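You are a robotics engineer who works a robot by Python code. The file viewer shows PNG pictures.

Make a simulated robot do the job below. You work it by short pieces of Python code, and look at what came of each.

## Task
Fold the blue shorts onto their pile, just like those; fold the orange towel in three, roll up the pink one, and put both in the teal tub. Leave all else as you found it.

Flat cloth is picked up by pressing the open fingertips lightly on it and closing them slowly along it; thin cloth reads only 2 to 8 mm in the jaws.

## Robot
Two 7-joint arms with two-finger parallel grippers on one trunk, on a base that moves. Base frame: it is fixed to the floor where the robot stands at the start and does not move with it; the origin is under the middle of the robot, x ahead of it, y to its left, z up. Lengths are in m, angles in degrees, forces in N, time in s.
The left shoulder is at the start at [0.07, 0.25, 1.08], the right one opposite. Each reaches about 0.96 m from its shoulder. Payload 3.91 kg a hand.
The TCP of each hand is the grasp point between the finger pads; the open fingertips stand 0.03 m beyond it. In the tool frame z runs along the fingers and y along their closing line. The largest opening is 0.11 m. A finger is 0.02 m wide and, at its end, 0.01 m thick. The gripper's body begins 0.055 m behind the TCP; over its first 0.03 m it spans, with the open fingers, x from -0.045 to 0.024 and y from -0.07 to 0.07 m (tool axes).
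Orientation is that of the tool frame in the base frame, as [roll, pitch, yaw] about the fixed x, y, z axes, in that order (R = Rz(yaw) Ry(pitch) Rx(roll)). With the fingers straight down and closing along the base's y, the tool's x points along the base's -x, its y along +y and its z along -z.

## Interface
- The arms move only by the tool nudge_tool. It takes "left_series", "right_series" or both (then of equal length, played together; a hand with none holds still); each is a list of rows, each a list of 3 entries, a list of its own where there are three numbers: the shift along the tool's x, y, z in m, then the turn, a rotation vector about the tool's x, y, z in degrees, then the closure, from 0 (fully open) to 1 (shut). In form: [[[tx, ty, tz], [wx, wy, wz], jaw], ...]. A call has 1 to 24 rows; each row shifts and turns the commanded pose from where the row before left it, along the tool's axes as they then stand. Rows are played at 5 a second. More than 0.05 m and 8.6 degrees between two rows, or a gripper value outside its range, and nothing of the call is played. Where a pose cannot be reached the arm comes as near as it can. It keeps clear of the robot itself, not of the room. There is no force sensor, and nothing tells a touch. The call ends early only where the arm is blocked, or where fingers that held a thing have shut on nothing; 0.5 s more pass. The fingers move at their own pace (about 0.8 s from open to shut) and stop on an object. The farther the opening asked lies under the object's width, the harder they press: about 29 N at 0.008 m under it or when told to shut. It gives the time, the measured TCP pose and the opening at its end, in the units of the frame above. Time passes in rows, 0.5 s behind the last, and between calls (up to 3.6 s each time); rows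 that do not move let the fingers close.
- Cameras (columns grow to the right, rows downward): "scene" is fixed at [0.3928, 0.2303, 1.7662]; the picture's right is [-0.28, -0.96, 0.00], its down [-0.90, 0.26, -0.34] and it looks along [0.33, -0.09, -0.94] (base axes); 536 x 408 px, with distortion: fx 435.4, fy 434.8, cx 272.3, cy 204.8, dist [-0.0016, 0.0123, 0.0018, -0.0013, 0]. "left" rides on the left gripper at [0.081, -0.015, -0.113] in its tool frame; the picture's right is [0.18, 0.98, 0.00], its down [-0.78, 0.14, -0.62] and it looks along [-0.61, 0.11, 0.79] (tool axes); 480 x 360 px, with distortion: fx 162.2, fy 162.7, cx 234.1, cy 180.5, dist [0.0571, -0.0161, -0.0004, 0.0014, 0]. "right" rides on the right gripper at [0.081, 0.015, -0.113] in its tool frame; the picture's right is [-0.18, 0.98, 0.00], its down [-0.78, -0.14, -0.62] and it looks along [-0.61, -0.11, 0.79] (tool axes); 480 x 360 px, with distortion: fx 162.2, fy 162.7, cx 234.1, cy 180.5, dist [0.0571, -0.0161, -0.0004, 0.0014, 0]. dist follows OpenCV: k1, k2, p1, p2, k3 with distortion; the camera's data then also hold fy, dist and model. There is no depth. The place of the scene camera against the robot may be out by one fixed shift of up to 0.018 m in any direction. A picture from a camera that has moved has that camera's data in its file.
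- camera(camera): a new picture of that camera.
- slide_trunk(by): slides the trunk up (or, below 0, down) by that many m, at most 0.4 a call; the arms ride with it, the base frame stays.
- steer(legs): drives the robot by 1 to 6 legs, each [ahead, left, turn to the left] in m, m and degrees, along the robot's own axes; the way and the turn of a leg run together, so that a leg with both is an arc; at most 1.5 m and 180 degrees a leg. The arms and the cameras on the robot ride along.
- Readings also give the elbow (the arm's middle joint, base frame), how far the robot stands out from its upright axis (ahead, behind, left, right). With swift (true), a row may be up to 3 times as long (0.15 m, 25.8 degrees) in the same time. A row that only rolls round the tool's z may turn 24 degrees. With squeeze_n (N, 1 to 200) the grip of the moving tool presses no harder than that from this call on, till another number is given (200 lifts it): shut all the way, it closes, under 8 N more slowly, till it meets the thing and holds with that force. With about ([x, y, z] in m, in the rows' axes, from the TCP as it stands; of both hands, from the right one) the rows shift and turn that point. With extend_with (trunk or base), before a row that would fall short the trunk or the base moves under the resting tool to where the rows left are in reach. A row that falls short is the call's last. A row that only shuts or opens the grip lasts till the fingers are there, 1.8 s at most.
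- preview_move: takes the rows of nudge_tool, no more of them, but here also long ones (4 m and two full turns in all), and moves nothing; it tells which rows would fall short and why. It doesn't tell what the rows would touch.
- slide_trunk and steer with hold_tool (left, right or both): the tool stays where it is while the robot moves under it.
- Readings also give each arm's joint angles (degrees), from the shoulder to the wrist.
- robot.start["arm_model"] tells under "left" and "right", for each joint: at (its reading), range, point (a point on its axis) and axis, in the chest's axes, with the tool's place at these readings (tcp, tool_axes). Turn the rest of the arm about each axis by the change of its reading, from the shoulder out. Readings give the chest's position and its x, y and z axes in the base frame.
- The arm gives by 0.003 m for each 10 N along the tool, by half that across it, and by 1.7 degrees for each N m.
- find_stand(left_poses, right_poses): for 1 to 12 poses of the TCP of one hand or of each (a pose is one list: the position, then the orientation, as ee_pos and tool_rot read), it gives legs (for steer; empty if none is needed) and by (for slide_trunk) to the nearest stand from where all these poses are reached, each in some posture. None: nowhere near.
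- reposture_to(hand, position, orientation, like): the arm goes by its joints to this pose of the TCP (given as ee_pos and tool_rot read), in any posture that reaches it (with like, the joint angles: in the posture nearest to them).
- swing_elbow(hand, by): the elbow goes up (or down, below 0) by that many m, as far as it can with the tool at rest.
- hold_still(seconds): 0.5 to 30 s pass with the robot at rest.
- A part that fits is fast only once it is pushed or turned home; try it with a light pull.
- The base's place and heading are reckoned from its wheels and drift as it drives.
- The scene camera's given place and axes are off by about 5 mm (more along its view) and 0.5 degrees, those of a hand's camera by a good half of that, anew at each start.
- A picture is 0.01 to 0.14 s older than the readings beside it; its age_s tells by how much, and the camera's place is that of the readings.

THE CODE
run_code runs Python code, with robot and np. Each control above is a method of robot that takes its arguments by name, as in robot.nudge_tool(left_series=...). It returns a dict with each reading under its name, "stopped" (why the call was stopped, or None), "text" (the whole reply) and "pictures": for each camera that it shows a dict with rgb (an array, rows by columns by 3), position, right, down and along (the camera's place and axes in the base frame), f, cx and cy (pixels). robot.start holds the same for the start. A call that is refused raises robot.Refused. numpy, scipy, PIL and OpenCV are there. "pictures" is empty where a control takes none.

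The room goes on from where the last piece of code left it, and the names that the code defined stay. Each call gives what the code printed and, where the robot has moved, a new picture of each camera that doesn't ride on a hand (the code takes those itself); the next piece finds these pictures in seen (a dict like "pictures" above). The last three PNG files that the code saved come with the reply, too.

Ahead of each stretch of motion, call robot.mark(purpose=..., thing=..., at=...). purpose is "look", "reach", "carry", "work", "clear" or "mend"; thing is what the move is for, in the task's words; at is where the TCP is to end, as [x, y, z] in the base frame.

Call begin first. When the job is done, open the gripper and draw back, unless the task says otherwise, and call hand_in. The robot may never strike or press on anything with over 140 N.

Request:
begin()

```text
The code runs in /workdir/runs/start0.
t: 0.0
left_ee_pos: [0.4126, 0.393, 1.0485]
left_tool_rot: [179.8, -0.1, -179.7]
left_finger_gap: 0.1098
left_joint angles: [147.2, 76.2, -125.7, 123.5, 111.1, -100.4, 45.4]
left_elbow: [0.1401, 0.6351, 1.167]
right_ee_pos: [0.3484, -0.0392, 0.9724]
right_tool_rot: [-179.5, 0.0, -180.0]
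right_finger_gap: 0.1098
right_joint angles: [95.5, 23.9, -79.6, 131.0, -77.9, 96.6, -71.8]
right_elbow: [0.4419, -0.3941, 1.1201]
trunk travel left (down, up): [-0.515, 0.425]
robot x, y, heading: [0.0002, -0.0002, -0.1]
stands out: [0.52, 0.29, 0.72, 0.47]
chest position: [0.0031, 0.0015, 1.08]
chest axes: [[1.0, 0.0, -0.003], [0.0, 1.0, -0.0013], [0.003, 0.0013, 1.0]]
at 0 s; pictures: scene
```

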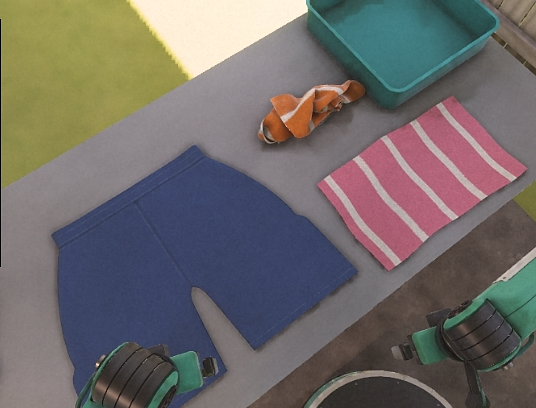

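```python
from PIL import Image
import cv2, json
print(robot.start.keys())
for k,v in robot.start.items():
    if k not in ('pictures',): print(k, v)
def snap(c, name=None, scale=2):
    r = robot.camera(camera=c)
    p = r['pictures'][c]
    im = Image.fromarray(p['rgb'])
    im = im.resize((im.width*scale, im.height*scale), Image.LANCZOS)
    im.save(name or f'{c}.png')
    return p
S0=snap('scene',scale=3); L0=snap('left'); R0=snap('right')
for p in (S0,L0,R0): print({k:v for k,v in p.items() if k!='rgb'})
```

```text
dict_keys(['stopped', 'text', 't', 'left_ee_pos', 'left_tool_rot', 'left_finger_gap', 'left_joint angles', 'left_elbow', 'right_ee_pos', 'right_tool_rot', 'right_finger_gap', 'right_joint angles', 'right_elbow', 'trunk travel left (down, up)', 'robot x, y, heading', 'stands out', 'chest position', 'chest axes', 'pictures', 'arm_model'])
stopped None
text t: 0.0
left_ee_pos: [0.4126, 0.393, 1.0485]
left_tool_rot: [179.8, -0.1, -179.7]
left_finger_gap: 0.1098
left_joint angles: [147.2, 76.2, -125.7, 123.5, 111.1, -100.4, 45.4]
left_elbow: [0.1401, 0.6351, 1.167]
right_ee_pos: [0.3484, -0.0392, 0.9724]
right_tool_rot: [-179.5, 0.0, -180.0]
right_finger_gap: 0.1098
right_joint angles: [95.5, 23.9, -79.6, 131.0, -77.9, 96.6, -71.8]
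right_elbow: [0.4419, -0.3941, 1.1201]
trunk travel left (down, up): [-0.515, 0.425]
robot x, y, heading: [0.0002, -0.0002, -0.1]
stands out: [0.52, 0.29, 0.72, 0.47]
chest position: [0.0031, 0.0015, 1.08]
chest axes: [[1.0, 0.0, -0.003], [0.0, 1.0, -0.0013], [0.003, 0.0013, 1.0]]
t 0.0
left_ee_pos [0.4126, 0.393, 1.0485]
left_tool_rot [179.8, -0.1, -179.7]
left_finger_gap 0.1098
left_joint angles [147.2, 76.2, -125.7, 123.5, 111.1, -100.4, 45.4]
left_elbow [0.1401, 0.6351, 1.167]
right_ee_pos [0.3484, -0.0392, 0.9724]
right_tool_rot [-179.5, 0.0, -180.0]
right_finger_gap 0.1098
right_joint angles [95.5, 23.9, -79.6, 131.0, -77.9, 96.6, -71.8]
right_elbow [0.4419, -0.3941, 1.1201]
trunk travel left (down, up) [-0.515, 0.425]
robot x, y, heading [0.0002, -0.0002, -0.1]
stands out [0.52, 0.29, 0.72, 0.47]
chest position [0.0031, 0.0015, 1.08]
chest axes [[1.0, 0.0, -0.003], [0.0, 1.0, -0.0013], [0.003, 0.0013, 1.0]]
arm_model {'left': {'at': [147.21, 76.19, -125.74, 123.49, 111.1, -100.39, 45.41], 'range': [[-66.0, 170.0], [-23.0, 147.0], [-147.0, 147.0], [2.0, 144.0], [-164.0, 164.0], [-115.0, 115.0], [-172.0, 172.0]], 'point': [[0.0668, 0.173, 0.0008], [0.0668, 0.2486, 0.0009], [0.0822, 0.3651, 0.0251], [0.1366, 0.6331, 0.0887], [0.231, 0.5645, 0.1172], [0.4055, 0.389, 0.1623], [0.4057, 0.3893, 0.1073]], 'axis': [[0.0, -1.0, -0.0013], [-0.8423, -0.0007, 0.5391], [-0.1287, -0.9708, -0.2023], [0.3779, 0.1406, -0.9151], [-0.6936, 0.6977, -0.1792], [-0.7082, -0.706, -0.0076], [-0.0046, -0.0061, 1.0]], 'slides': [False, False, False, False, False, False, False], 'tcp': [0.4063, 0.3901, -0.0277], 'tool_axes': [[-1.0, -0.0055, -0.0046], [-0.0056, 1.0, 0.0061], [0.0046, 0.0061, -1.0]]}, 'right': {'at': [95.51, 23.92, -79.56, 131.04, -77.86, 96.58, -71.77], 'range': [[-66.0, 170.0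], [-23.0, 147.0], [-147.0, 147.0], [2.0, 144.0], [-164.0, 164.0], [-115.0, 115.0], [-172.0, 172.0]], 'point': [[0.0668, -0.1758, 0.0003], [0.0668, -0.2514, 0.0002], [0.1759, -0.3001, 0.011], [0.4382, -0.3957, 0.0406], [0.42, -0.2782, 0.0576], [0.3416, -0.0406, 0.0847], [0.3419, -0.0409, 0.0297]], 'axis': [[0.0, -1.0, -0.0013], [0.0991, 0.0013, -0.9951], [0.9096, -0.4056, 0.09], [-0.1706, -0.1669, 0.9711], [-0.3116, 0.9441, 0.1076], [-0.9498, -0.313, -0.004], [0.0061, -0.0055, -1.0]], 'slides': [False, False, False, False, False, False, False], 'tcp': [0.3428, -0.0417, -0.1053], 'tool_axes': [[-1.0, -0.0001, -0.0061], [-0.0001, 1.0, -0.0055], [0.0061, -0.0055, -1.0]]}}
{'position': array([0.3928, 0.2303, 1.7662]), 'right': array([-0.275 , -0.9614,  0.    ]), 'down': array([-0.9024,  0.2581, -0.345 ]), 'along': array([ 0.3317, -0.0949, -0.9386]), 'f': 435.4, 'cx': 272.3, 'cy': 204.8, 'fy': 434.8, 'dist': array([-0.0016,  0.0123,  0.0018, -0.0013,  0.    ]), 'model': 'radial', 'age_s': 0.09}
{'position': array([0.3329, 0.3771, 1.1606]), 'right': array([-0.1845,  0.9829,  0.0042]), 'down': array([0.7757, 0.143 , 0.6148]), 'along': array([ 0.6036,  0.1166, -0.7887]), 'f': 162.2, 'cx': 234.1, 'cy': 180.5, 'fy': 162.7, 'dist': array([ 0.0571, -0.0161, -0.0004,  0.0014,  0.    ]), 'model': 'radial', 'age_s': 0.033}
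{'position': array([ 0.2679, -0.0243,  1.0856]), 'right': array([ 0.1773,  0.9841, -0.0074]), 'down': array([ 0.7759, -0.1352,  0.6162]), 'along': array([ 0.6055, -0.115 , -0.7875]), 'f': 162.2, 'cx': 234.1, 'cy': 180.5, 'fy': 162.7, 'dist': array([ 0.0571, -0.0161, -0.0004,  0.0014,  0.    ]), 'model': 'radial', 'age_s': 0.033}
at 0 s; pictures: scene.png, left.png, right.png
```

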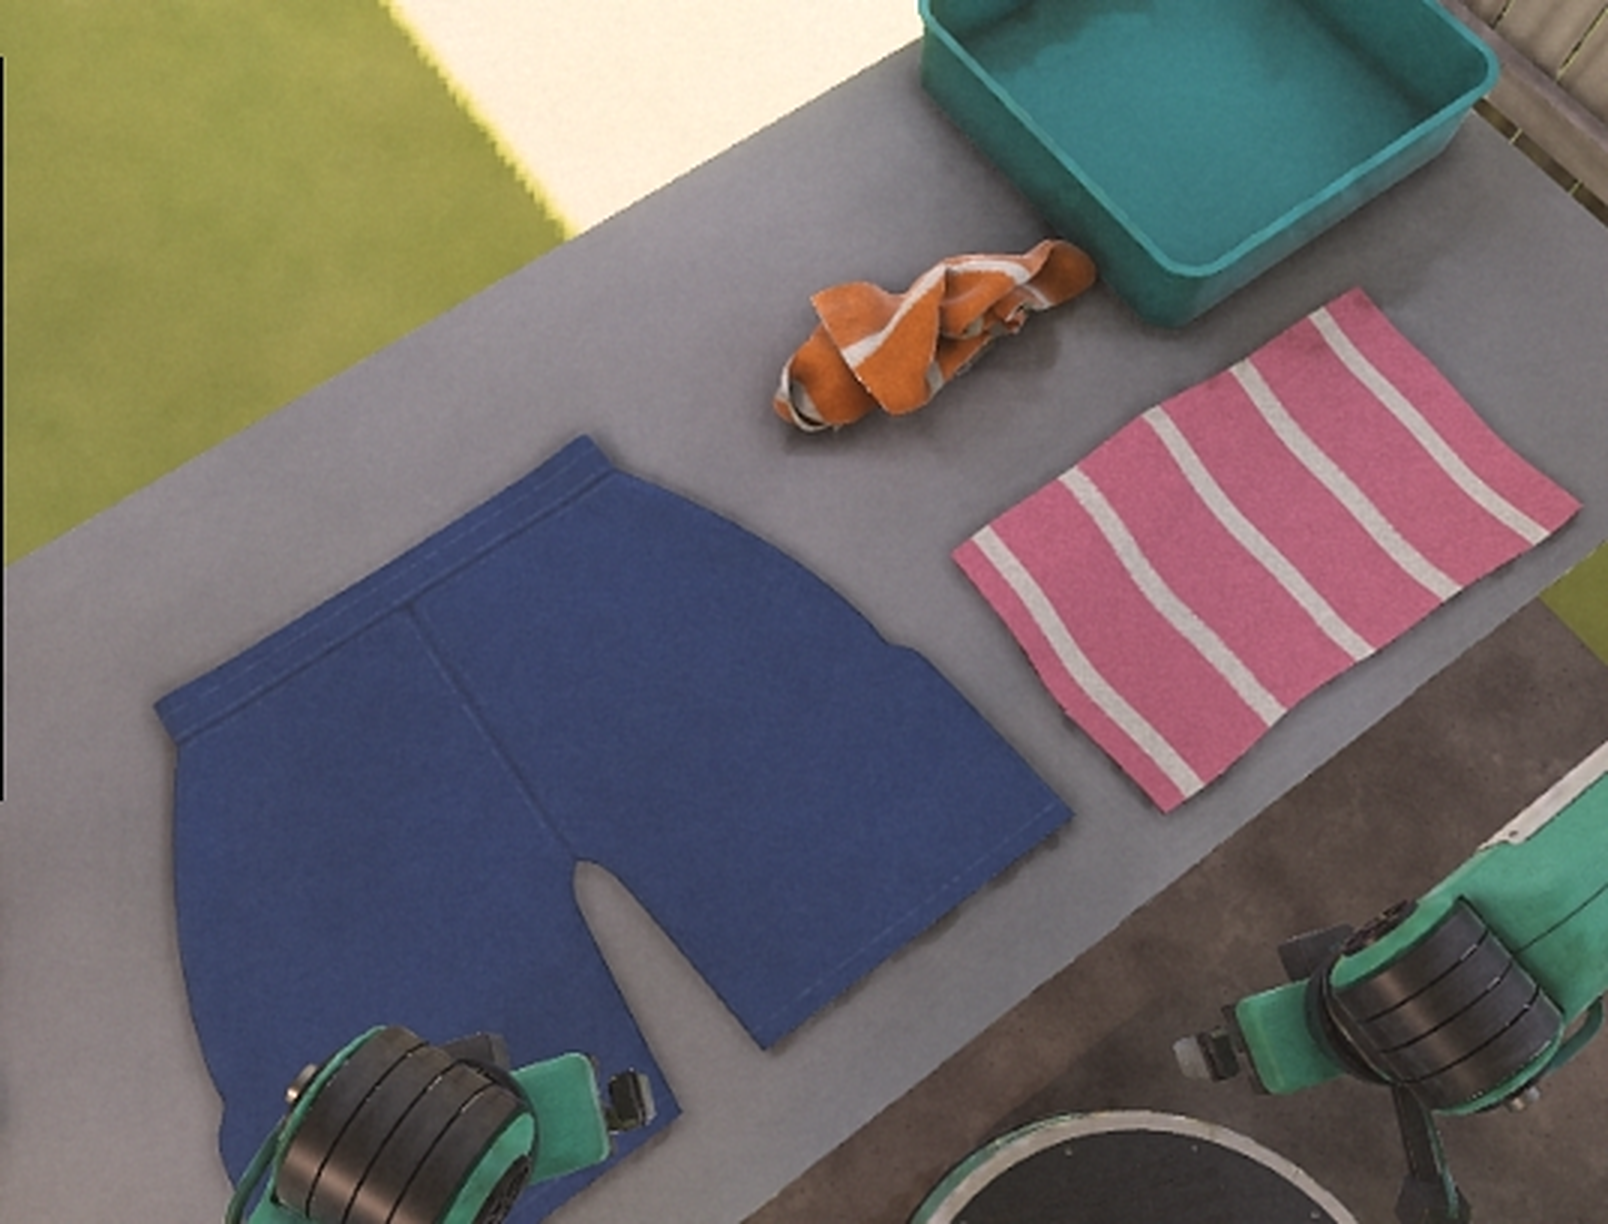

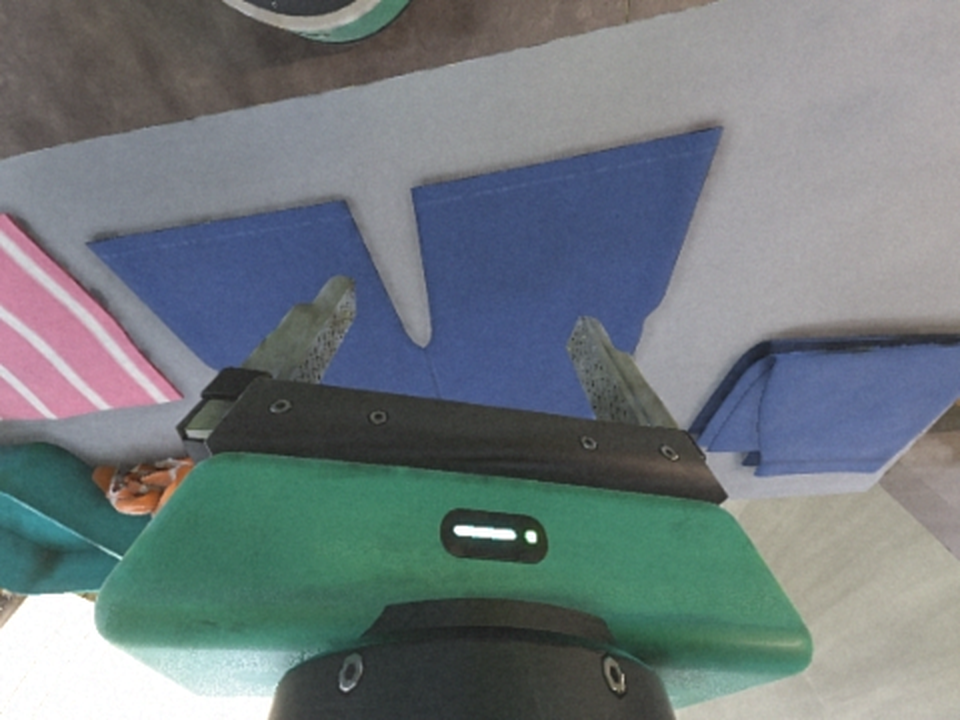

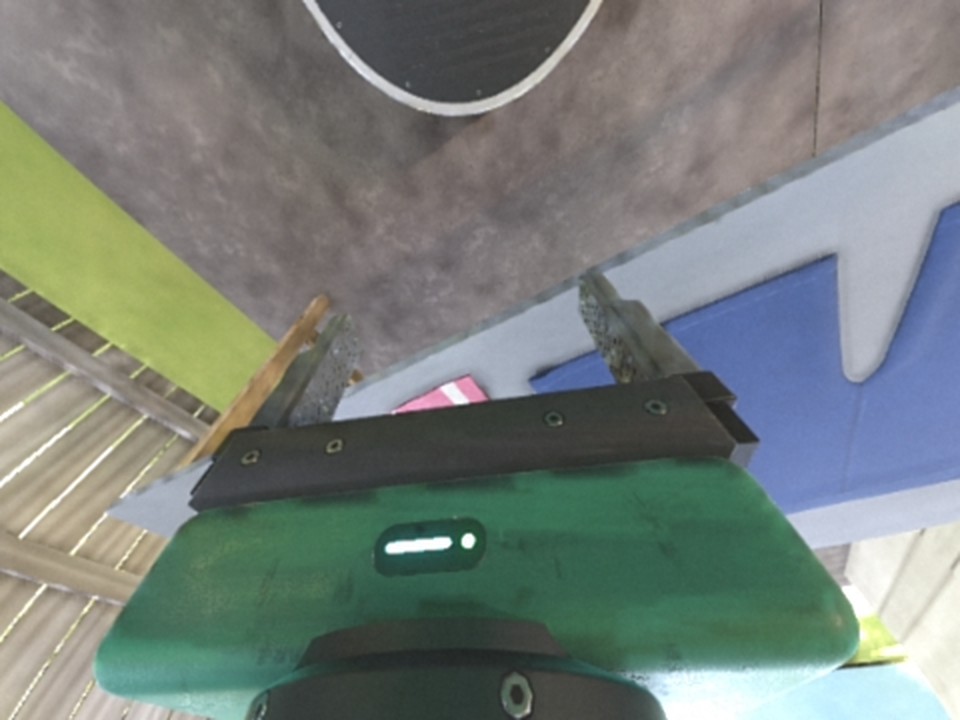

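```python
def K(p): return np.array([[p['f'],0,p['cx']],[0,p.get('fy',p['f']),p['cy']],[0,0,1.]])
def Rm(p): return np.array([p['right'],p['down'],p['along']])
def ray(p,u,v):
    n=cv2.undistortPointsIter(np.array([[[u,v]]],float),K(p),np.array(p['dist'],float),None,None,(3,100,1e-9))[0,0]
    d=Rm(p).T@np.array([n[0],n[1],1]); return np.array(p['position']),d/np.linalg.norm(d)
def onz(p,u,v,z):
    o,d=ray(p,u,v); return o+d*(z-o[2])/d[2]
def proj(p,X):
    X=np.atleast_2d(np.array(X,float)); c=(X-p['position'])@Rm(p).T
    x=c[:,0]/c[:,2]; y=c[:,1]/c[:,2]; r2=x*x+y*y; k1,k2,p1,p2,k3=p['dist']
    f=1+k1*r2+k2*r2**2+k3*r2**3
    xd=x*f+2*p1*x*y+p2*(r2+2*x*x); yd=y*f+p1*(r2+2*y*y)+2*p2*x*y
    uv=np.stack([p['f']*xd+p['cx'],p['fy']*yd+p['cy']],1)
    uv[(c[:,2]<=0.01)|(r2>4.2)]=-1e4
    return uv
def tri(*obs):
    A=np.zeros((3,3));b=np.zeros(3);rs=[]
    for p,u,v in obs:
        o,d=ray(p,u,v);M=np.eye(3)-np.outer(d,d);A+=M;b+=M@o;rs.append((o,M))
    X=np.linalg.solve(A,b);return X,[round(float(np.linalg.norm(M@(X-o))),4) for o,M in rs]
def px(u,v,s): return ((u+.5)/s-.5,(v+.5)/s-.5)
pairs=[((1073,815),(87,243),(529,380)),((767,1050),(345,200),(836,254)),((587,860),(424,347),(856,382)),((682,1110),(412,188),(942,208)),((1168,812),(5,213),(470,375)),((953,553),(183,399),None)]
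for s,l,r in pairs:
    print('SL',tri((S0,*px(*s,3)),(L0,*px(*l,2))))
    if r:
        print('  SR',tri((S0,*px(*s,3)),(R0,*px(*r,2))))
        print('  LR',tri((L0,*px(*l,2)),(R0,*px(*r,2))))
```

```text
SL (array([ 0.53229257, -0.00922794,  0.78748358]), [0.0014, 0.0014])
  SR (array([ 0.52805443, -0.00410529,  0.800094  ]), [0.0028, 0.0028])
  LR (array([ 0.53006862, -0.00118266,  0.79514344]), [0.0006, 0.0006])
SL (array([0.435922  , 0.25923095, 0.76838331]), [0.0038, 0.0038])
  SR (array([0.42892868, 0.25748399, 0.80202196]), [0.0029, 0.0029])
  LR (array([0.43219601, 0.26854569, 0.79228182]), [0.0004, 0.0004])
SL (array([0.6015659 , 0.35813596, 0.78707134]), [0.008, 0.008])
  SR (array([0.5942234 , 0.35094161, 0.79807685]), [0.0031, 0.0031])
  LR (array([0.60341962, 0.36577411, 0.78811753]), [0.0005, 0.0005])
SL (array([0.41291716, 0.32885604, 0.75928891]), [0.0032, 0.0032])
  SR (array([0.40640613, 0.32446   , 0.79780914]), [0.0038, 0.0038])
  LR (array([0.40764349, 0.334791  , 0.79062209]), [0.0012, 0.0012])
SL (array([ 0.51492812, -0.08009558,  0.7850871 ]), [0.0013, 0.0013])
  SR (array([ 0.51111422, -0.07239227,  0.79766255]), [0.0041, 0.0041])
  LR (array([ 0.51196944, -0.06888576,  0.7940306 ]), [0.0002, 0.0002])
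SL (array([0.76130577, 0.01467559, 0.79269438]), [0.0038, 0.0038])
at 0 s; pictures: none, as the robot has not moved
```

```python
from scipy.optimize import least_squares
pts=[];sp=[]
for s,l,r in pairs:
    if r: X=tri((L0,*px(*l,2)),(R0,*px(*r,2)))[0]
    else: X=onz(L0,*px(*l,2),0.792)
    pts.append(X);sp.append(px(*s,3))
def f(d):
    p=dict(S0);p['position']=S0['position']+d
    return np.r_[(proj(p,pts)-np.array(sp)).ravel(), d*50]
res=least_squares(f,np.zeros(3));print(res.x,res.fun.round(1))
SSH=res.x
def fixS(p):
    p=dict(p);p['position']=np.array(p['position'])+SSH;return p
def ortho(p,x0,x1,y0,y1,z=0.792,res=0.001,name=None,grid=0.05):
    # image up = +x, image right = -y
    xs=np.arange(x1,x0,-res);ys=np.arange(y1,y0,-res)
    X,Y=np.meshgrid(xs,ys,indexing='ij')
    uv=proj(p,np.stack([X.ravel(),Y.ravel(),np.full(X.size,z)],1)).astype(np.float32)
    im=cv2.remap(p['rgb'],uv[:,0].reshape(X.shape),uv[:,1].reshape(X.shape),cv2.INTER_CUBIC)
    im=np.ascontiguousarray(im)
    if grid:
        ov=im.copy()
        for x in np.arange(np.ceil(x0/grid)*grid,x1,grid):
            r=int(round((x1-x)/res));cv2.line(ov,(0,r),(im.shape[1],r),(255,255,0),1);cv2.putText(im,f'{x:.2f}',(2,r-2),0,0.4,(255,255,255),1);cv2.putText(ov,f'{x:.2f}',(2,r-2),0,0.4,(255,255,255),1)
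        for y in np.arange(np.ceil(y0/grid)*grid,y1,grid):
            c=int(round((y1-y)/res));cv2.line(ov,(c,0),(c,im.shape[0]),(255,255,0),1);cv2.putText(im,f'{y:.2f}',(c+2,12),0,0.4,(255,255,255),1);cv2.putText(ov,f'{y:.2f}',(c+2,12),0,0.4,(255,255,255),1)
        im=cv2.addWeighted(ov,0.3,im,0.7,0)
    if name: Image.fromarray(im).save(name)
    return im
ortho(fixS(S0),0.2,1.35,-0.75,0.85,name='a.png',grid=0.1);
ortho(L0,0.1,1.2,0.0,1.4,name='b.png',grid=0.1);
Image.fromarray(L0['rgb'][150:270,330:480][::-1,::-1]).resize((1200,960),Image.BICUBIC).save('c.png')
```

```text
[-0.00129042  0.01131488  0.01723316] [ 0.3  0.4 -0.3 -0.4 -1.1 -0.7  1.   0.4 -1.   1.   1.  -0.7 -0.1  0.6
  0.9]
at 0 s; pictures: a.png, b.png, c.png
```

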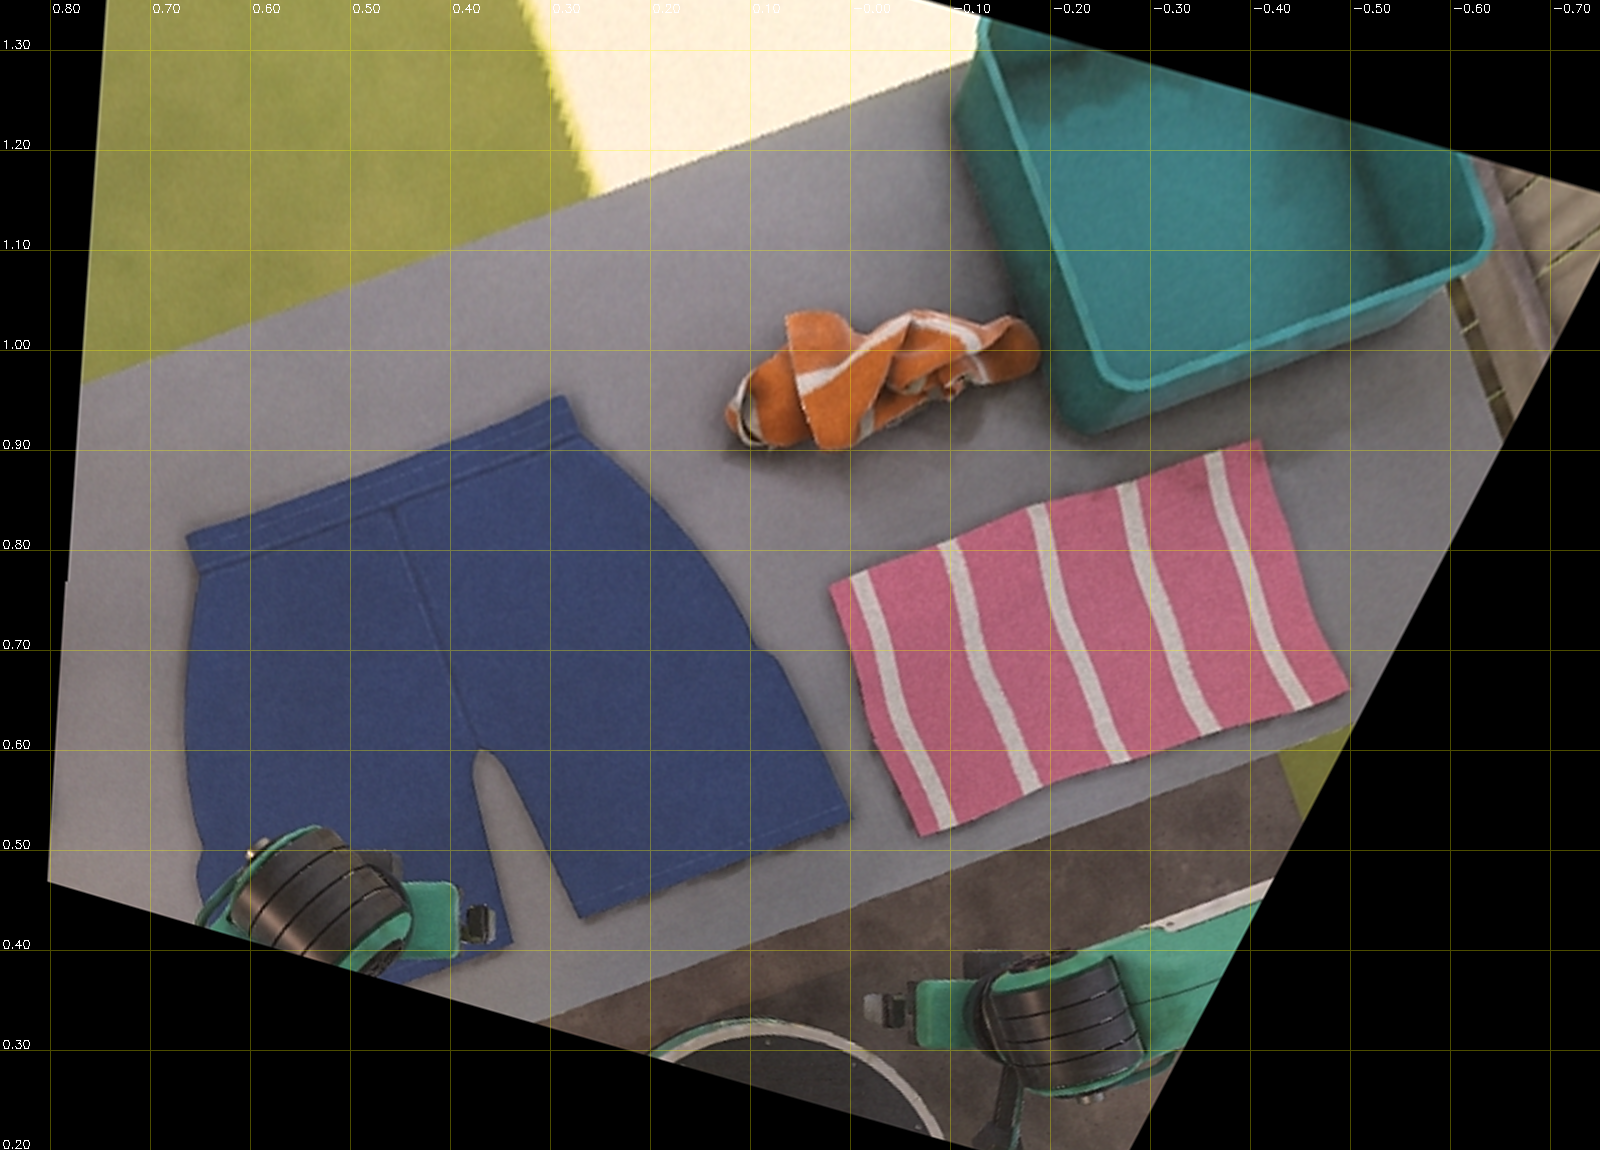

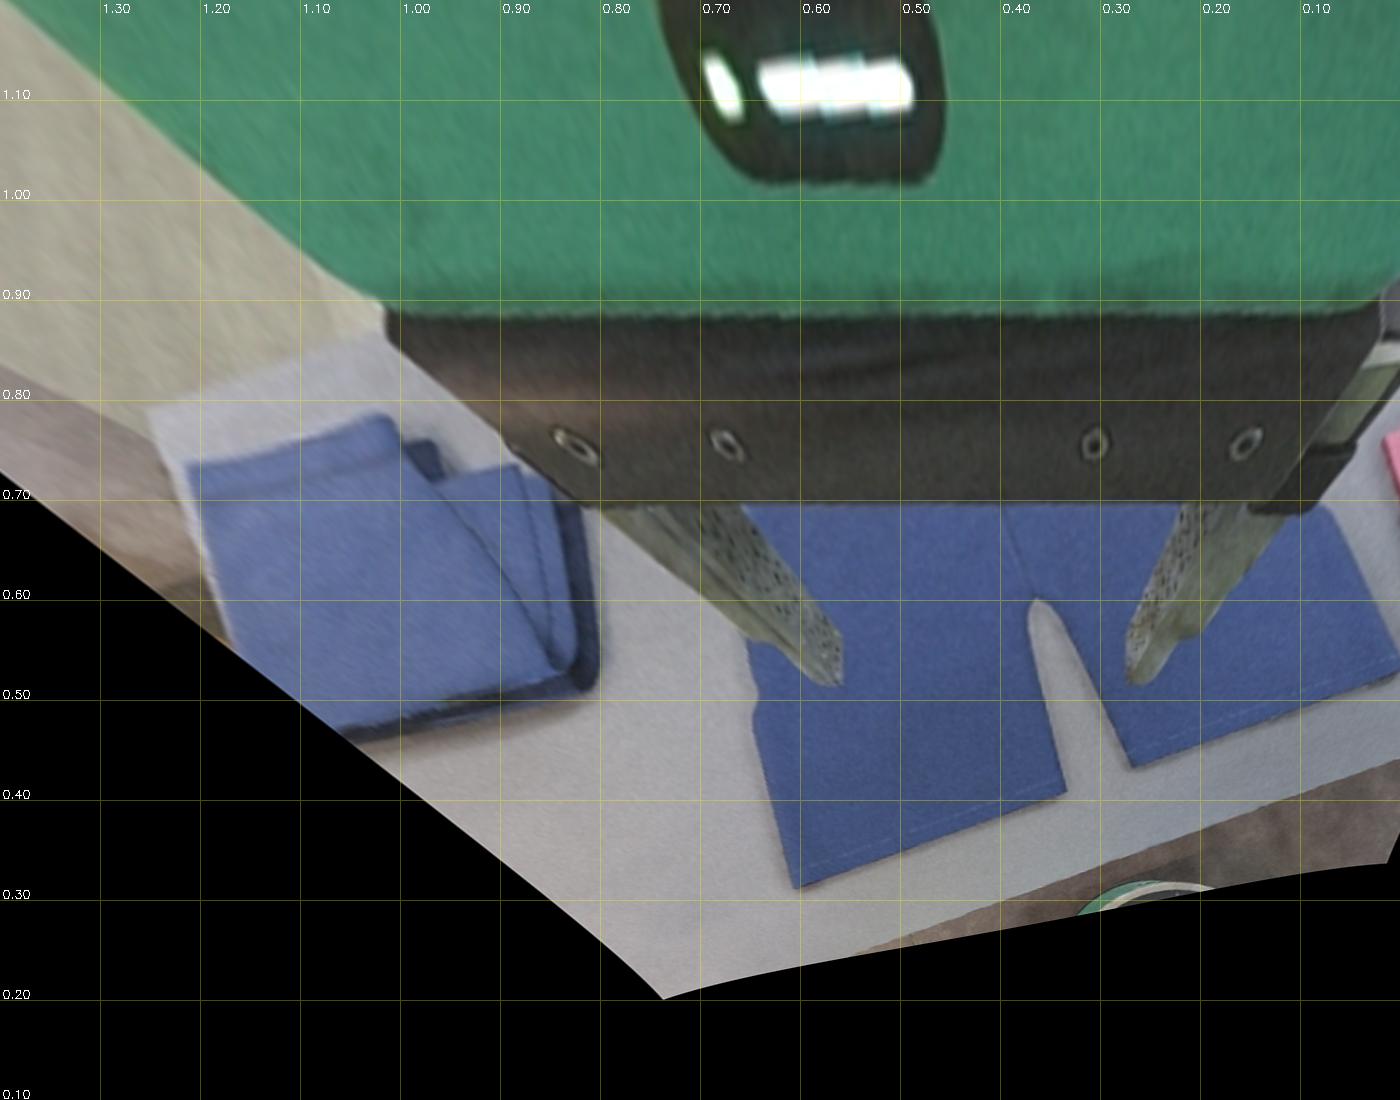

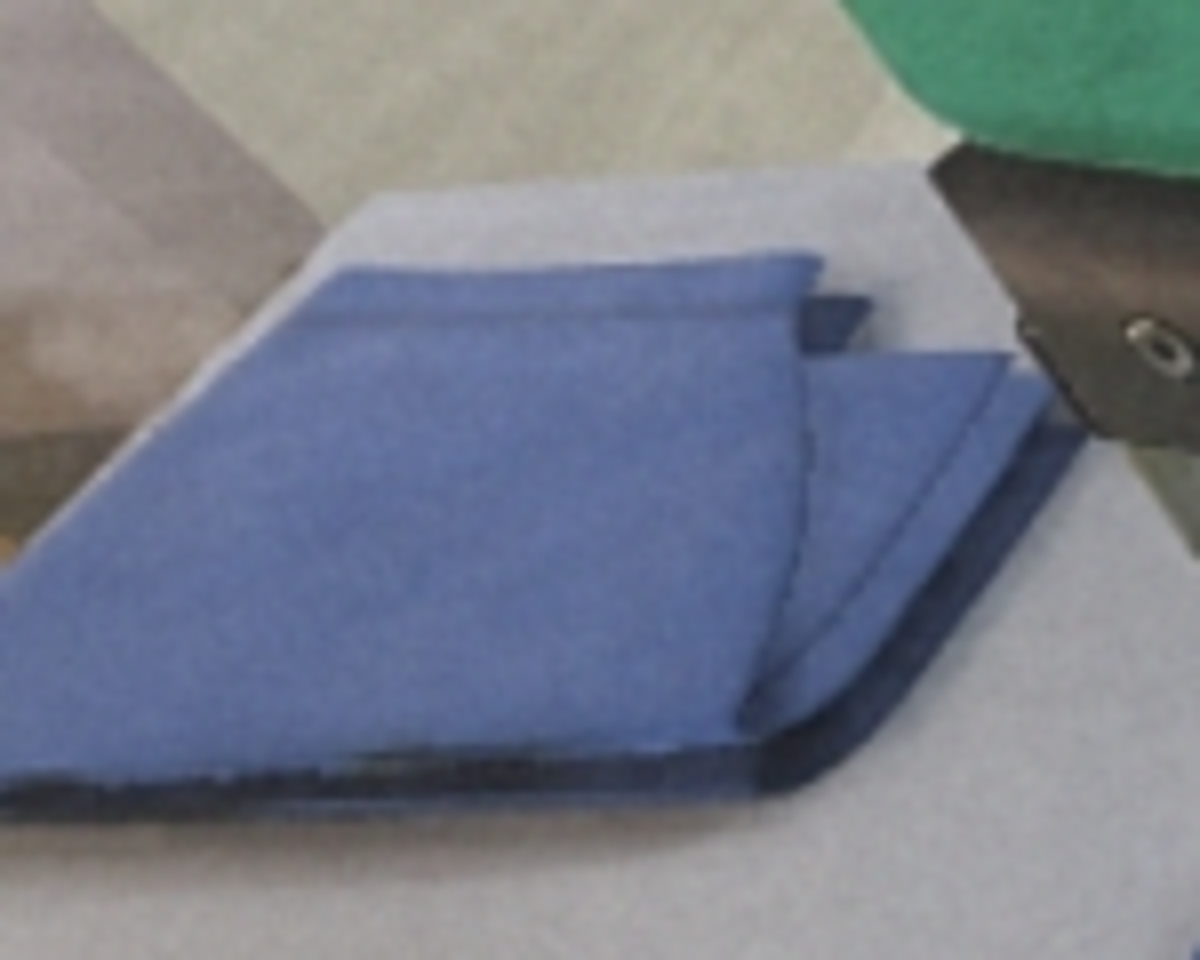

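```python
from scipy.spatial.transform import Rotation as Rot
S=fixS(S0)
ZT=0.79
for n,(a,b) in dict(front=((745,1222),(1600,548)),back=((8,567),(918,38))).items():
    A=onz(S,*px(*a,3),ZT);B=onz(S,*px(*b,3),ZT);print(n,A,B,np.degrees(np.arctan2(B[0]-A[0],A[1]-B[1])))
TH=np.radians(20.0)
RT=Rot.from_euler('z',TH).as_matrix()
def T2B(p): return RT@np.array(p,float)
def B2T(p): return RT.T@np.array(p,float)
for n,a in dict(wl=(154,707),wr=(586,435),hro=(1073,815),hri=(767,1050),cr=(587,860),hli=(682,1110),p1=(953,553),p2=(1168,812),p3=(1582,507),p4=(1358,287),f1=(745,1222),f2=(1600,548),b1=(8,567),b2=(918,38),r1=(1475,110),r2=(1606,230)).items():
    print(n,B2T(onz(S,*px(*a,3),0.792)).round(3))
print('hlo',B2T(onz(L0,*px(722,127,2),0.792)).round(3))
def pose(u,v,z,yaw=0): return list(T2B([u,v,z]))+[180,0,180+20+yaw]
for u in (0.9,1.0,1.05,1.1,1.15,1.2):
    try:
        r=robot.find_stand(left_poses=[pose(u,0.35,0.82)],right_poses=[pose(u,-0.05,0.82)])
        print(u,r['text'])
    except Exception as e: print(u,e)
```

```text
front [0.32685021 0.31219963 0.79      ] [ 0.62250424 -0.49755028  0.79      ] 20.058033290141733
back [0.96640466 0.76690359 0.79      ] [ 1.29064362 -0.11689952  0.79      ] 20.14646413564303
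wl [0.99  0.347 0.792]
wr [ 0.994 -0.057  0.792]
hro [ 0.499 -0.183  0.792]
hri [0.497 0.104 0.792]
cr [0.688 0.136 0.792]
hli [0.499 0.176 0.792]
p1 [ 0.725 -0.243  0.792]
p2 [ 0.458 -0.244  0.792]
p3 [ 0.449 -0.695  0.792]
p4 [ 0.716 -0.696  0.792]
f1 [0.414 0.181 0.792]
f2 [ 0.415 -0.679  0.792]
b1 [1.169 0.39  0.792]
b2 [ 1.171 -0.55   0.792]
r1 [ 0.794 -0.924  0.792]
r2 [ 0.628 -0.921  0.792]
hlo [0.5   0.463 0.792]
0.9 legs: [[0.3, 0.15, 0.0]]
by: 0.0
1.0 legs: [[0.3, 0.225, 0.0], [0.0, 0.0, 15.0]]
by: 0.0
1.05 legs: [[0.375, 0.225, 0.0], [0.0, 0.0, 15.0]]
by: 0.0
1.1 legs: [[0.375, 0.225, 0.0], [0.0, 0.0, 15.0]]
by: 0.0
1.15 legs: [[0.375, 0.225, 0.0], [0.0, 0.0, 15.0]]
by: 0.0
1.2 legs: [[1.2, 0.9, 0.0]]
by: 0.2
at 0 s; pictures: scene
```

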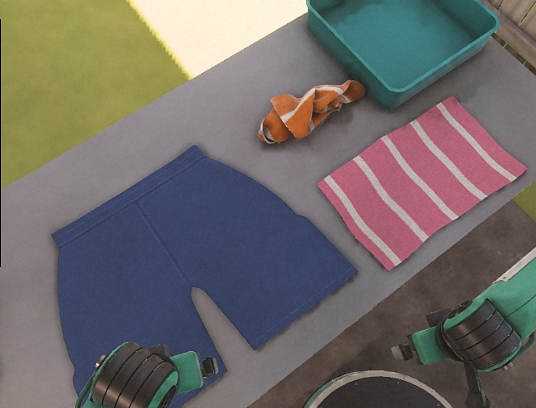

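```python
for n,a in dict(leg1=(322,297),leg2=(356,377)).items(): print(n,B2T(onz(R0,*px(*a,2),0.0)).round(3))
# base ring
for z in (0.2,0.25,0.3,0.35):
    print(z,[onz(R0,*px(*a,2),z)[:2].round(3) for a in ((305,5),(460,115),(600,5))],[onz(S,*px(*a,3),z)[:2].round(3) for a in ((920,1220),(1140,1110),(1355,1220))])
AM=robot.start['arm_model']
def fk(h,q,allp=False):
    m=AM[h];T=np.eye(4);P=[]
    for i in range(7):
        a=np.array(m['axis'][i]);a=a/np.linalg.norm(a);p=np.array(m['point'][i])
        P.append(T[:3,:3]@p+T[:3,3])
        Ri=Rot.from_rotvec(a*np.radians(q[i]-m['at'][i])).as_matrix()
        Ti=np.eye(4);Ti[:3,:3]=Ri;Ti[:3,3]=p-Ri@p;T=T@Ti
    p=T[:3,:3]@np.array(m['tcp'])+T[:3,3];R=T[:3,:3]@np.array(m['tool_axes']).T
    return (p,R,P) if allp else (p,R)
print(fk('left',AM['left']['at']))
print(fk('right',[0,0,0,2,0,0,0],True))
ortho(R0,-0.4,1.6,-2.0,1.0,z=0,res=0.003,name='a.png',grid=0.2);
ortho(L0,-0.4,1.6,-0.5,2.5,z=0,res=0.003,name='b.png',grid=0.2);
```

```text
leg1 [ 0.448 -0.864  0.   ]
leg2 [ 0.801 -1.023  0.   ]
0.2 [array([ 0.087, -0.303]), array([ 0.288, -0.054]), array([0.183, 0.226])] [array([0.237, 0.168]), array([ 0.277, -0.105]), array([ 0.106, -0.293])]
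0.25 [array([ 0.097, -0.287]), array([ 0.287, -0.052]), array([0.188, 0.211])] [array([0.242, 0.171]), array([ 0.28 , -0.094]), array([ 0.115, -0.276])]
0.3 [array([ 0.107, -0.272]), array([ 0.286, -0.051]), array([0.193, 0.197])] [array([0.247, 0.173]), array([ 0.284, -0.084]), array([ 0.124, -0.259])]
0.35 [array([ 0.118, -0.256]), array([ 0.285, -0.049]), array([0.198, 0.183])] [array([0.252, 0.175]), array([ 0.287, -0.073]), array([ 0.133, -0.242])]
(array([ 0.4063,  0.3901, -0.0277]), array([[-1.    , -0.0056,  0.0046],
       [-0.0055,  1.    ,  0.0061],
       [-0.0046,  0.0061, -1.    ]]))
(array([ 0.08940852, -0.2503384 , -0.96018417]), array([[-9.99290169e-01,  1.22073068e-04,  3.81622219e-02],
       [ 2.01722870e-04,  1.00001439e+00,  1.20422252e-03],
       [-3.81619787e-02,  1.21035012e-03, -9.99304586e-01]]), [array([ 0.0668, -0.1758,  0.0003]), array([ 6.67982879e-02, -2.51400002e-01,  2.01885150e-04]), array([ 0.06716791, -0.25129395, -0.11976058]), array([ 0.08802226, -0.25091332, -0.399728  ]), array([ 0.07253706, -0.2507745 , -0.51883585]), array([ 0.08209472, -0.25047675, -0.77031804]), array([ 0.08418016, -0.25044345, -0.82528012])])
at 0 s; pictures: a.png, b.png
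```

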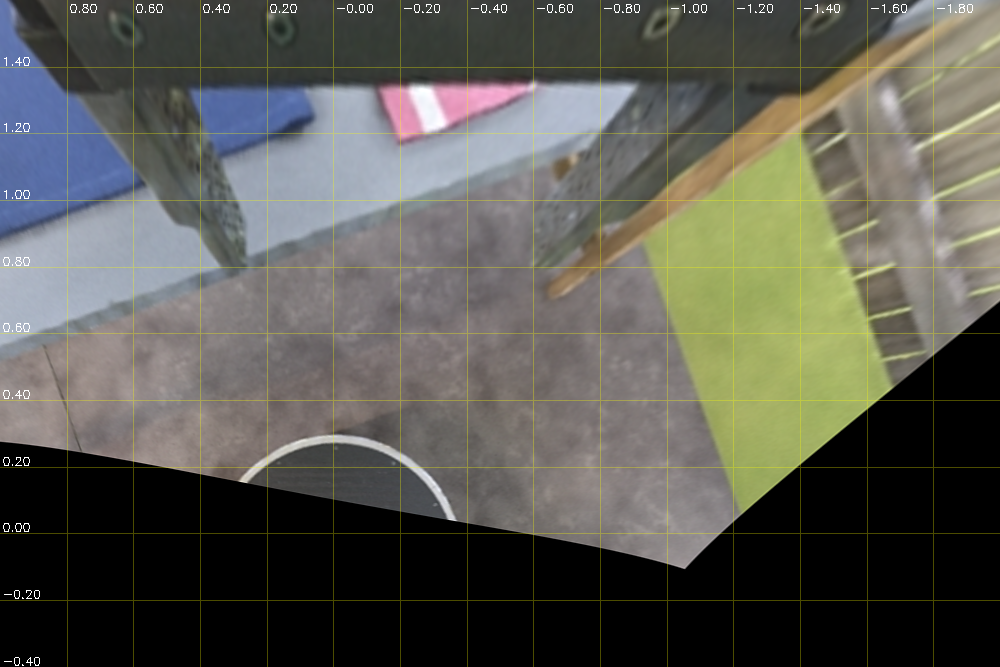

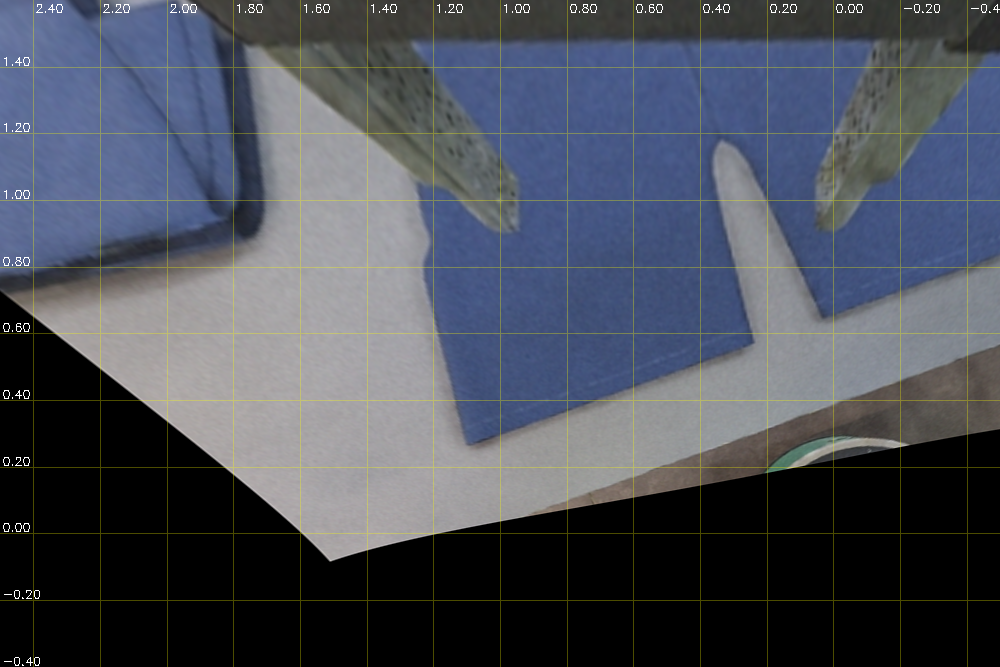

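```python
from scipy.spatial.transform import Slerp
RD=np.diag([-1.,1,-1])
class G: pass
g=G(); g.st=robot.start; g.jaw={'left':0.,'right':0.}; g.cmd={}
g.dyaw=0.; g.dp=np.zeros(3)      # table frame -> told frame correction
def RW(): return Rot.from_euler('z',TH+g.dyaw).as_matrix()
def toB(p,R=None):
    q=RW()@np.array(p,float)+g.dp
    return q if R is None else (q,RW()@R)
def toT(p,R=None):
    q=RW().T@(np.array(p,float)-g.dp)
    return q if R is None else (q,RW().T@R)
def ori(yaw=0,fwd=0,left=0):
    return Rot.from_euler('x',left,degrees=True).as_matrix()@Rot.from_euler('y',-fwd,degrees=True).as_matrix()@Rot.from_euler('z',yaw,degrees=True).as_matrix()@RD
def meas(h):
    return toT(g.st[h+'_ee_pos'],Rot.from_euler('xyz',g.st[h+'_tool_rot'],degrees=True).as_matrix())
def tip(p,R): return np.array(p)+0.03*R[:,2]
def W(tp,R,gap):   # waypoint from the fingertip centre
    return (np.array(tp,float)-0.03*R[:,2],R,float(np.clip(1-gap/0.11,0,1)))
def cur(h):
    p,R=g.cmd.get(h) or meas(h); return (p,R,g.jaw[h])
def rows_of(start,wps):
    out=[];p,R,_=start
    for q,Q,j in wps:
        out.append([list(map(float,R.T@(q-p))),list(map(float,Rot.from_matrix(R.T@Q).as_rotvec(degrees=True))),float(j)]);p,R=q,Q
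    return out
def seg(a,b,n,ease=False):
    sl=Slerp([0,1],Rot.from_matrix([a[1],b[1]]));out=[]
    ta,tb=tip(a[0],a[1]),tip(b[0],b[1])
    for i in range(1,n+1):
        t=i/n
        if ease: t=0.5*t+0.5*(3*t*t-2*t**3)
        R=sl(t).as_matrix();out.append((ta+(tb-ta)*t-0.03*R[:,2],R,a[2]+(b[2]-a[2])*t))
    return out
def nseg(a,b,v=0.04,w=7.):
    return max(1,int(np.ceil(max(np.linalg.norm(a[0]-b[0])/v,np.degrees(Rot.from_matrix(a[1].T@b[1]).magnitude())/w))))
def show(r=None):
    r=r or g.st
    print('t',r['t'],'stopped',r['stopped'],'base',r['robot x, y, heading'],'chest z',r['chest position'][2])
    for h in ('left','right'):
        p,R=meas(h);c=g.cmd.get(h)
        print(h,'tip',tip(p,R).round(4),'z',R[:,2].round(2),'y',R[:,1].round(2),'gap',r[h+'_finger_gap'],'err',None if c is None else (p-c[0]).round(4),'q',r[h+'_joint angles'],'elb',toT(r[h+'_elbow']).round(2))
def play(L=None,R=None,quiet=False,**kw):
    n=len(L or R);k=int(np.ceil(n/24));b=[round(i*n/k) for i in range(k+1)]
    for i in range(k):
        a={}
        for h,w in (('left',L),('right',R)):
            if w: a[h+'_series']=rows_of(cur(h),w[b[i]:b[i+1]])
        r=robot.nudge_tool(**a,**kw);g.st=r
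        for h,w in (('left',L),('right',R)):
            if w: e=w[b[i+1]-1];g.cmd[h]=(e[0],e[1]);g.jaw[h]=e[2]
        if r['stopped'] or 'short' in r['text']:
            print(r['text']);g.cmd={};show();return False
    if not quiet: show()
    return True
def prev(L=None,R=None,stand=None):
    # preview as if the robot stood at stand=(u,v,heading in table frame)
    a={}
    x,y,hd=g.st['robot x, y, heading'];b0=toT([x,y,0]);h0=np.radians(hd)-TH-g.dyaw
    for h,w in (('left',L),('right',R)):
        if not w: continue
        if stand is not None:
            M=Rot.from_euler('z',h0-np.radians(stand[2])).as_matrix();s=np.array([stand[0],stand[1],stand[3] if len(stand)>3 else 0])
            w=[(M@(p-s)+b0*[1,1,0],M@Q,j) for p,Q,j in w]
        a[h+'_series']=rows_of(cur(h),w)
    r=robot.preview_move(**a);print(r['text']);return r
def baseT():
    x,y,hd=g.st['robot x, y, heading'];b=toT([x,y,0]);return np.array([b[0],b[1],hd-np.degrees(TH+g.dyaw)])
ZT=0.79
st1=(0.22,0.45,-20)
L=[W([0.972,0.318,0.86],ori(0,10),0.05),W([0.972,0.318,0.79],ori(0,10),0.05),W([0.972,0.29,0.88],ori(0,15),0.0)]
R=[W([0.518,0.435,0.86],ori(0),0.05),W([0.518,0.435,0.79],ori(0),0.05),W([0.518,0.32,0.92],ori(0),0.0)]
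prev(L,R,st1)
st2=(0.24,0.10,-20)
L=[W([0.972,-0.06+0.0,0.88],ori(0,15),0.0),W([0.972,-0.04,0.81],ori(0,15,35),0.0)]
R=[W([0.518,-0.03,0.92],ori(0),0.0),W([0.518,-0.16,0.81],ori(0,0,35),0.0)]
prev(L,R,st2);
```

```text
every row is in reach
every row is in reach
at 0 s; pictures: scene
```

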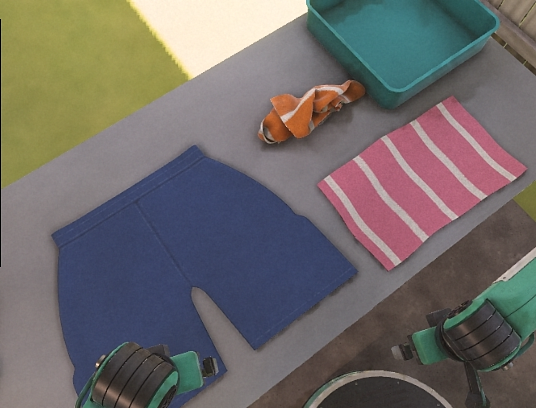

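```python
def drive(u,v,hd=None,**kw):
    b=baseT();hd=b[2] if hd is None else hd
    d=Rot.from_euler('z',-b[2],degrees=True).as_matrix()@np.array([u-b[0],v-b[1],0])
    leg=[float(d[0]),float(d[1]),float(hd-b[2])]
    r=robot.steer(legs=[leg],**kw);g.st=r;g.cmd={};print(leg);show();print(baseT().round(3))
    if r['stopped']: print(r['text'])
def mark(p,t,at): robot.mark(purpose=p,thing=t,at=[round(float(x),3) for x in toB(at)])
mark('reach','blue shorts',[0.972,0.318,0.82])
drive(0.22,0.45)
def inT(p,scene=False):
    p=dict(p)
    if scene: M=RT.T;p['position']=M@(np.array(p['position'])+SSH)
    else: M=RW().T;p['position']=toT(p['position'])
    for k in ('right','down','along'): p[k]=M@np.array(p[k])
    return p
def cam(c): return inT(robot.camera(camera=c)['pictures'][c],c=='scene')
def sv(p,name,s=2,crop=None,flip=False):
    a=p['rgb']
    if crop: a=a[crop[1]:crop[3],crop[0]:crop[2]]
    if flip: a=a[::-1,::-1]
    Image.fromarray(np.ascontiguousarray(a)).resize((a.shape[1]*s,a.shape[0]*s),Image.BICUBIC).save(name)
L1=cam('left');R1=cam('right');S1=cam('scene')
sv(L1,'a.png',3);sv(R1,'b.png',3)
```

```text
[0.05175352413625294, 0.49839719688116413, 0.0]
t 3.3 stopped None base [0.0542, 0.5022, -0.8] chest z 1.08
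left tip [0.751  0.6768 1.0183] z [-0.  0. -1.] y [0.35 0.94 0.  ] gap 0.1098 err None q [147.2, 76.2, -125.7, 123.4, 111.1, -100.4, 45.4] elb [0.58 1.   1.17]
right tip [0.5391 0.2948 0.9422] z [-0.01 -0.01 -1.  ] y [ 0.35  0.94 -0.01] gap 0.1098 err None q [95.5, 23.8, -79.6, 131.0, -77.8, 96.6, -71.7] elb [ 0.5  -0.07  1.12]
[  0.223   0.453 -20.8  ]
at 3 s; pictures: scene, a.png, b.png
```

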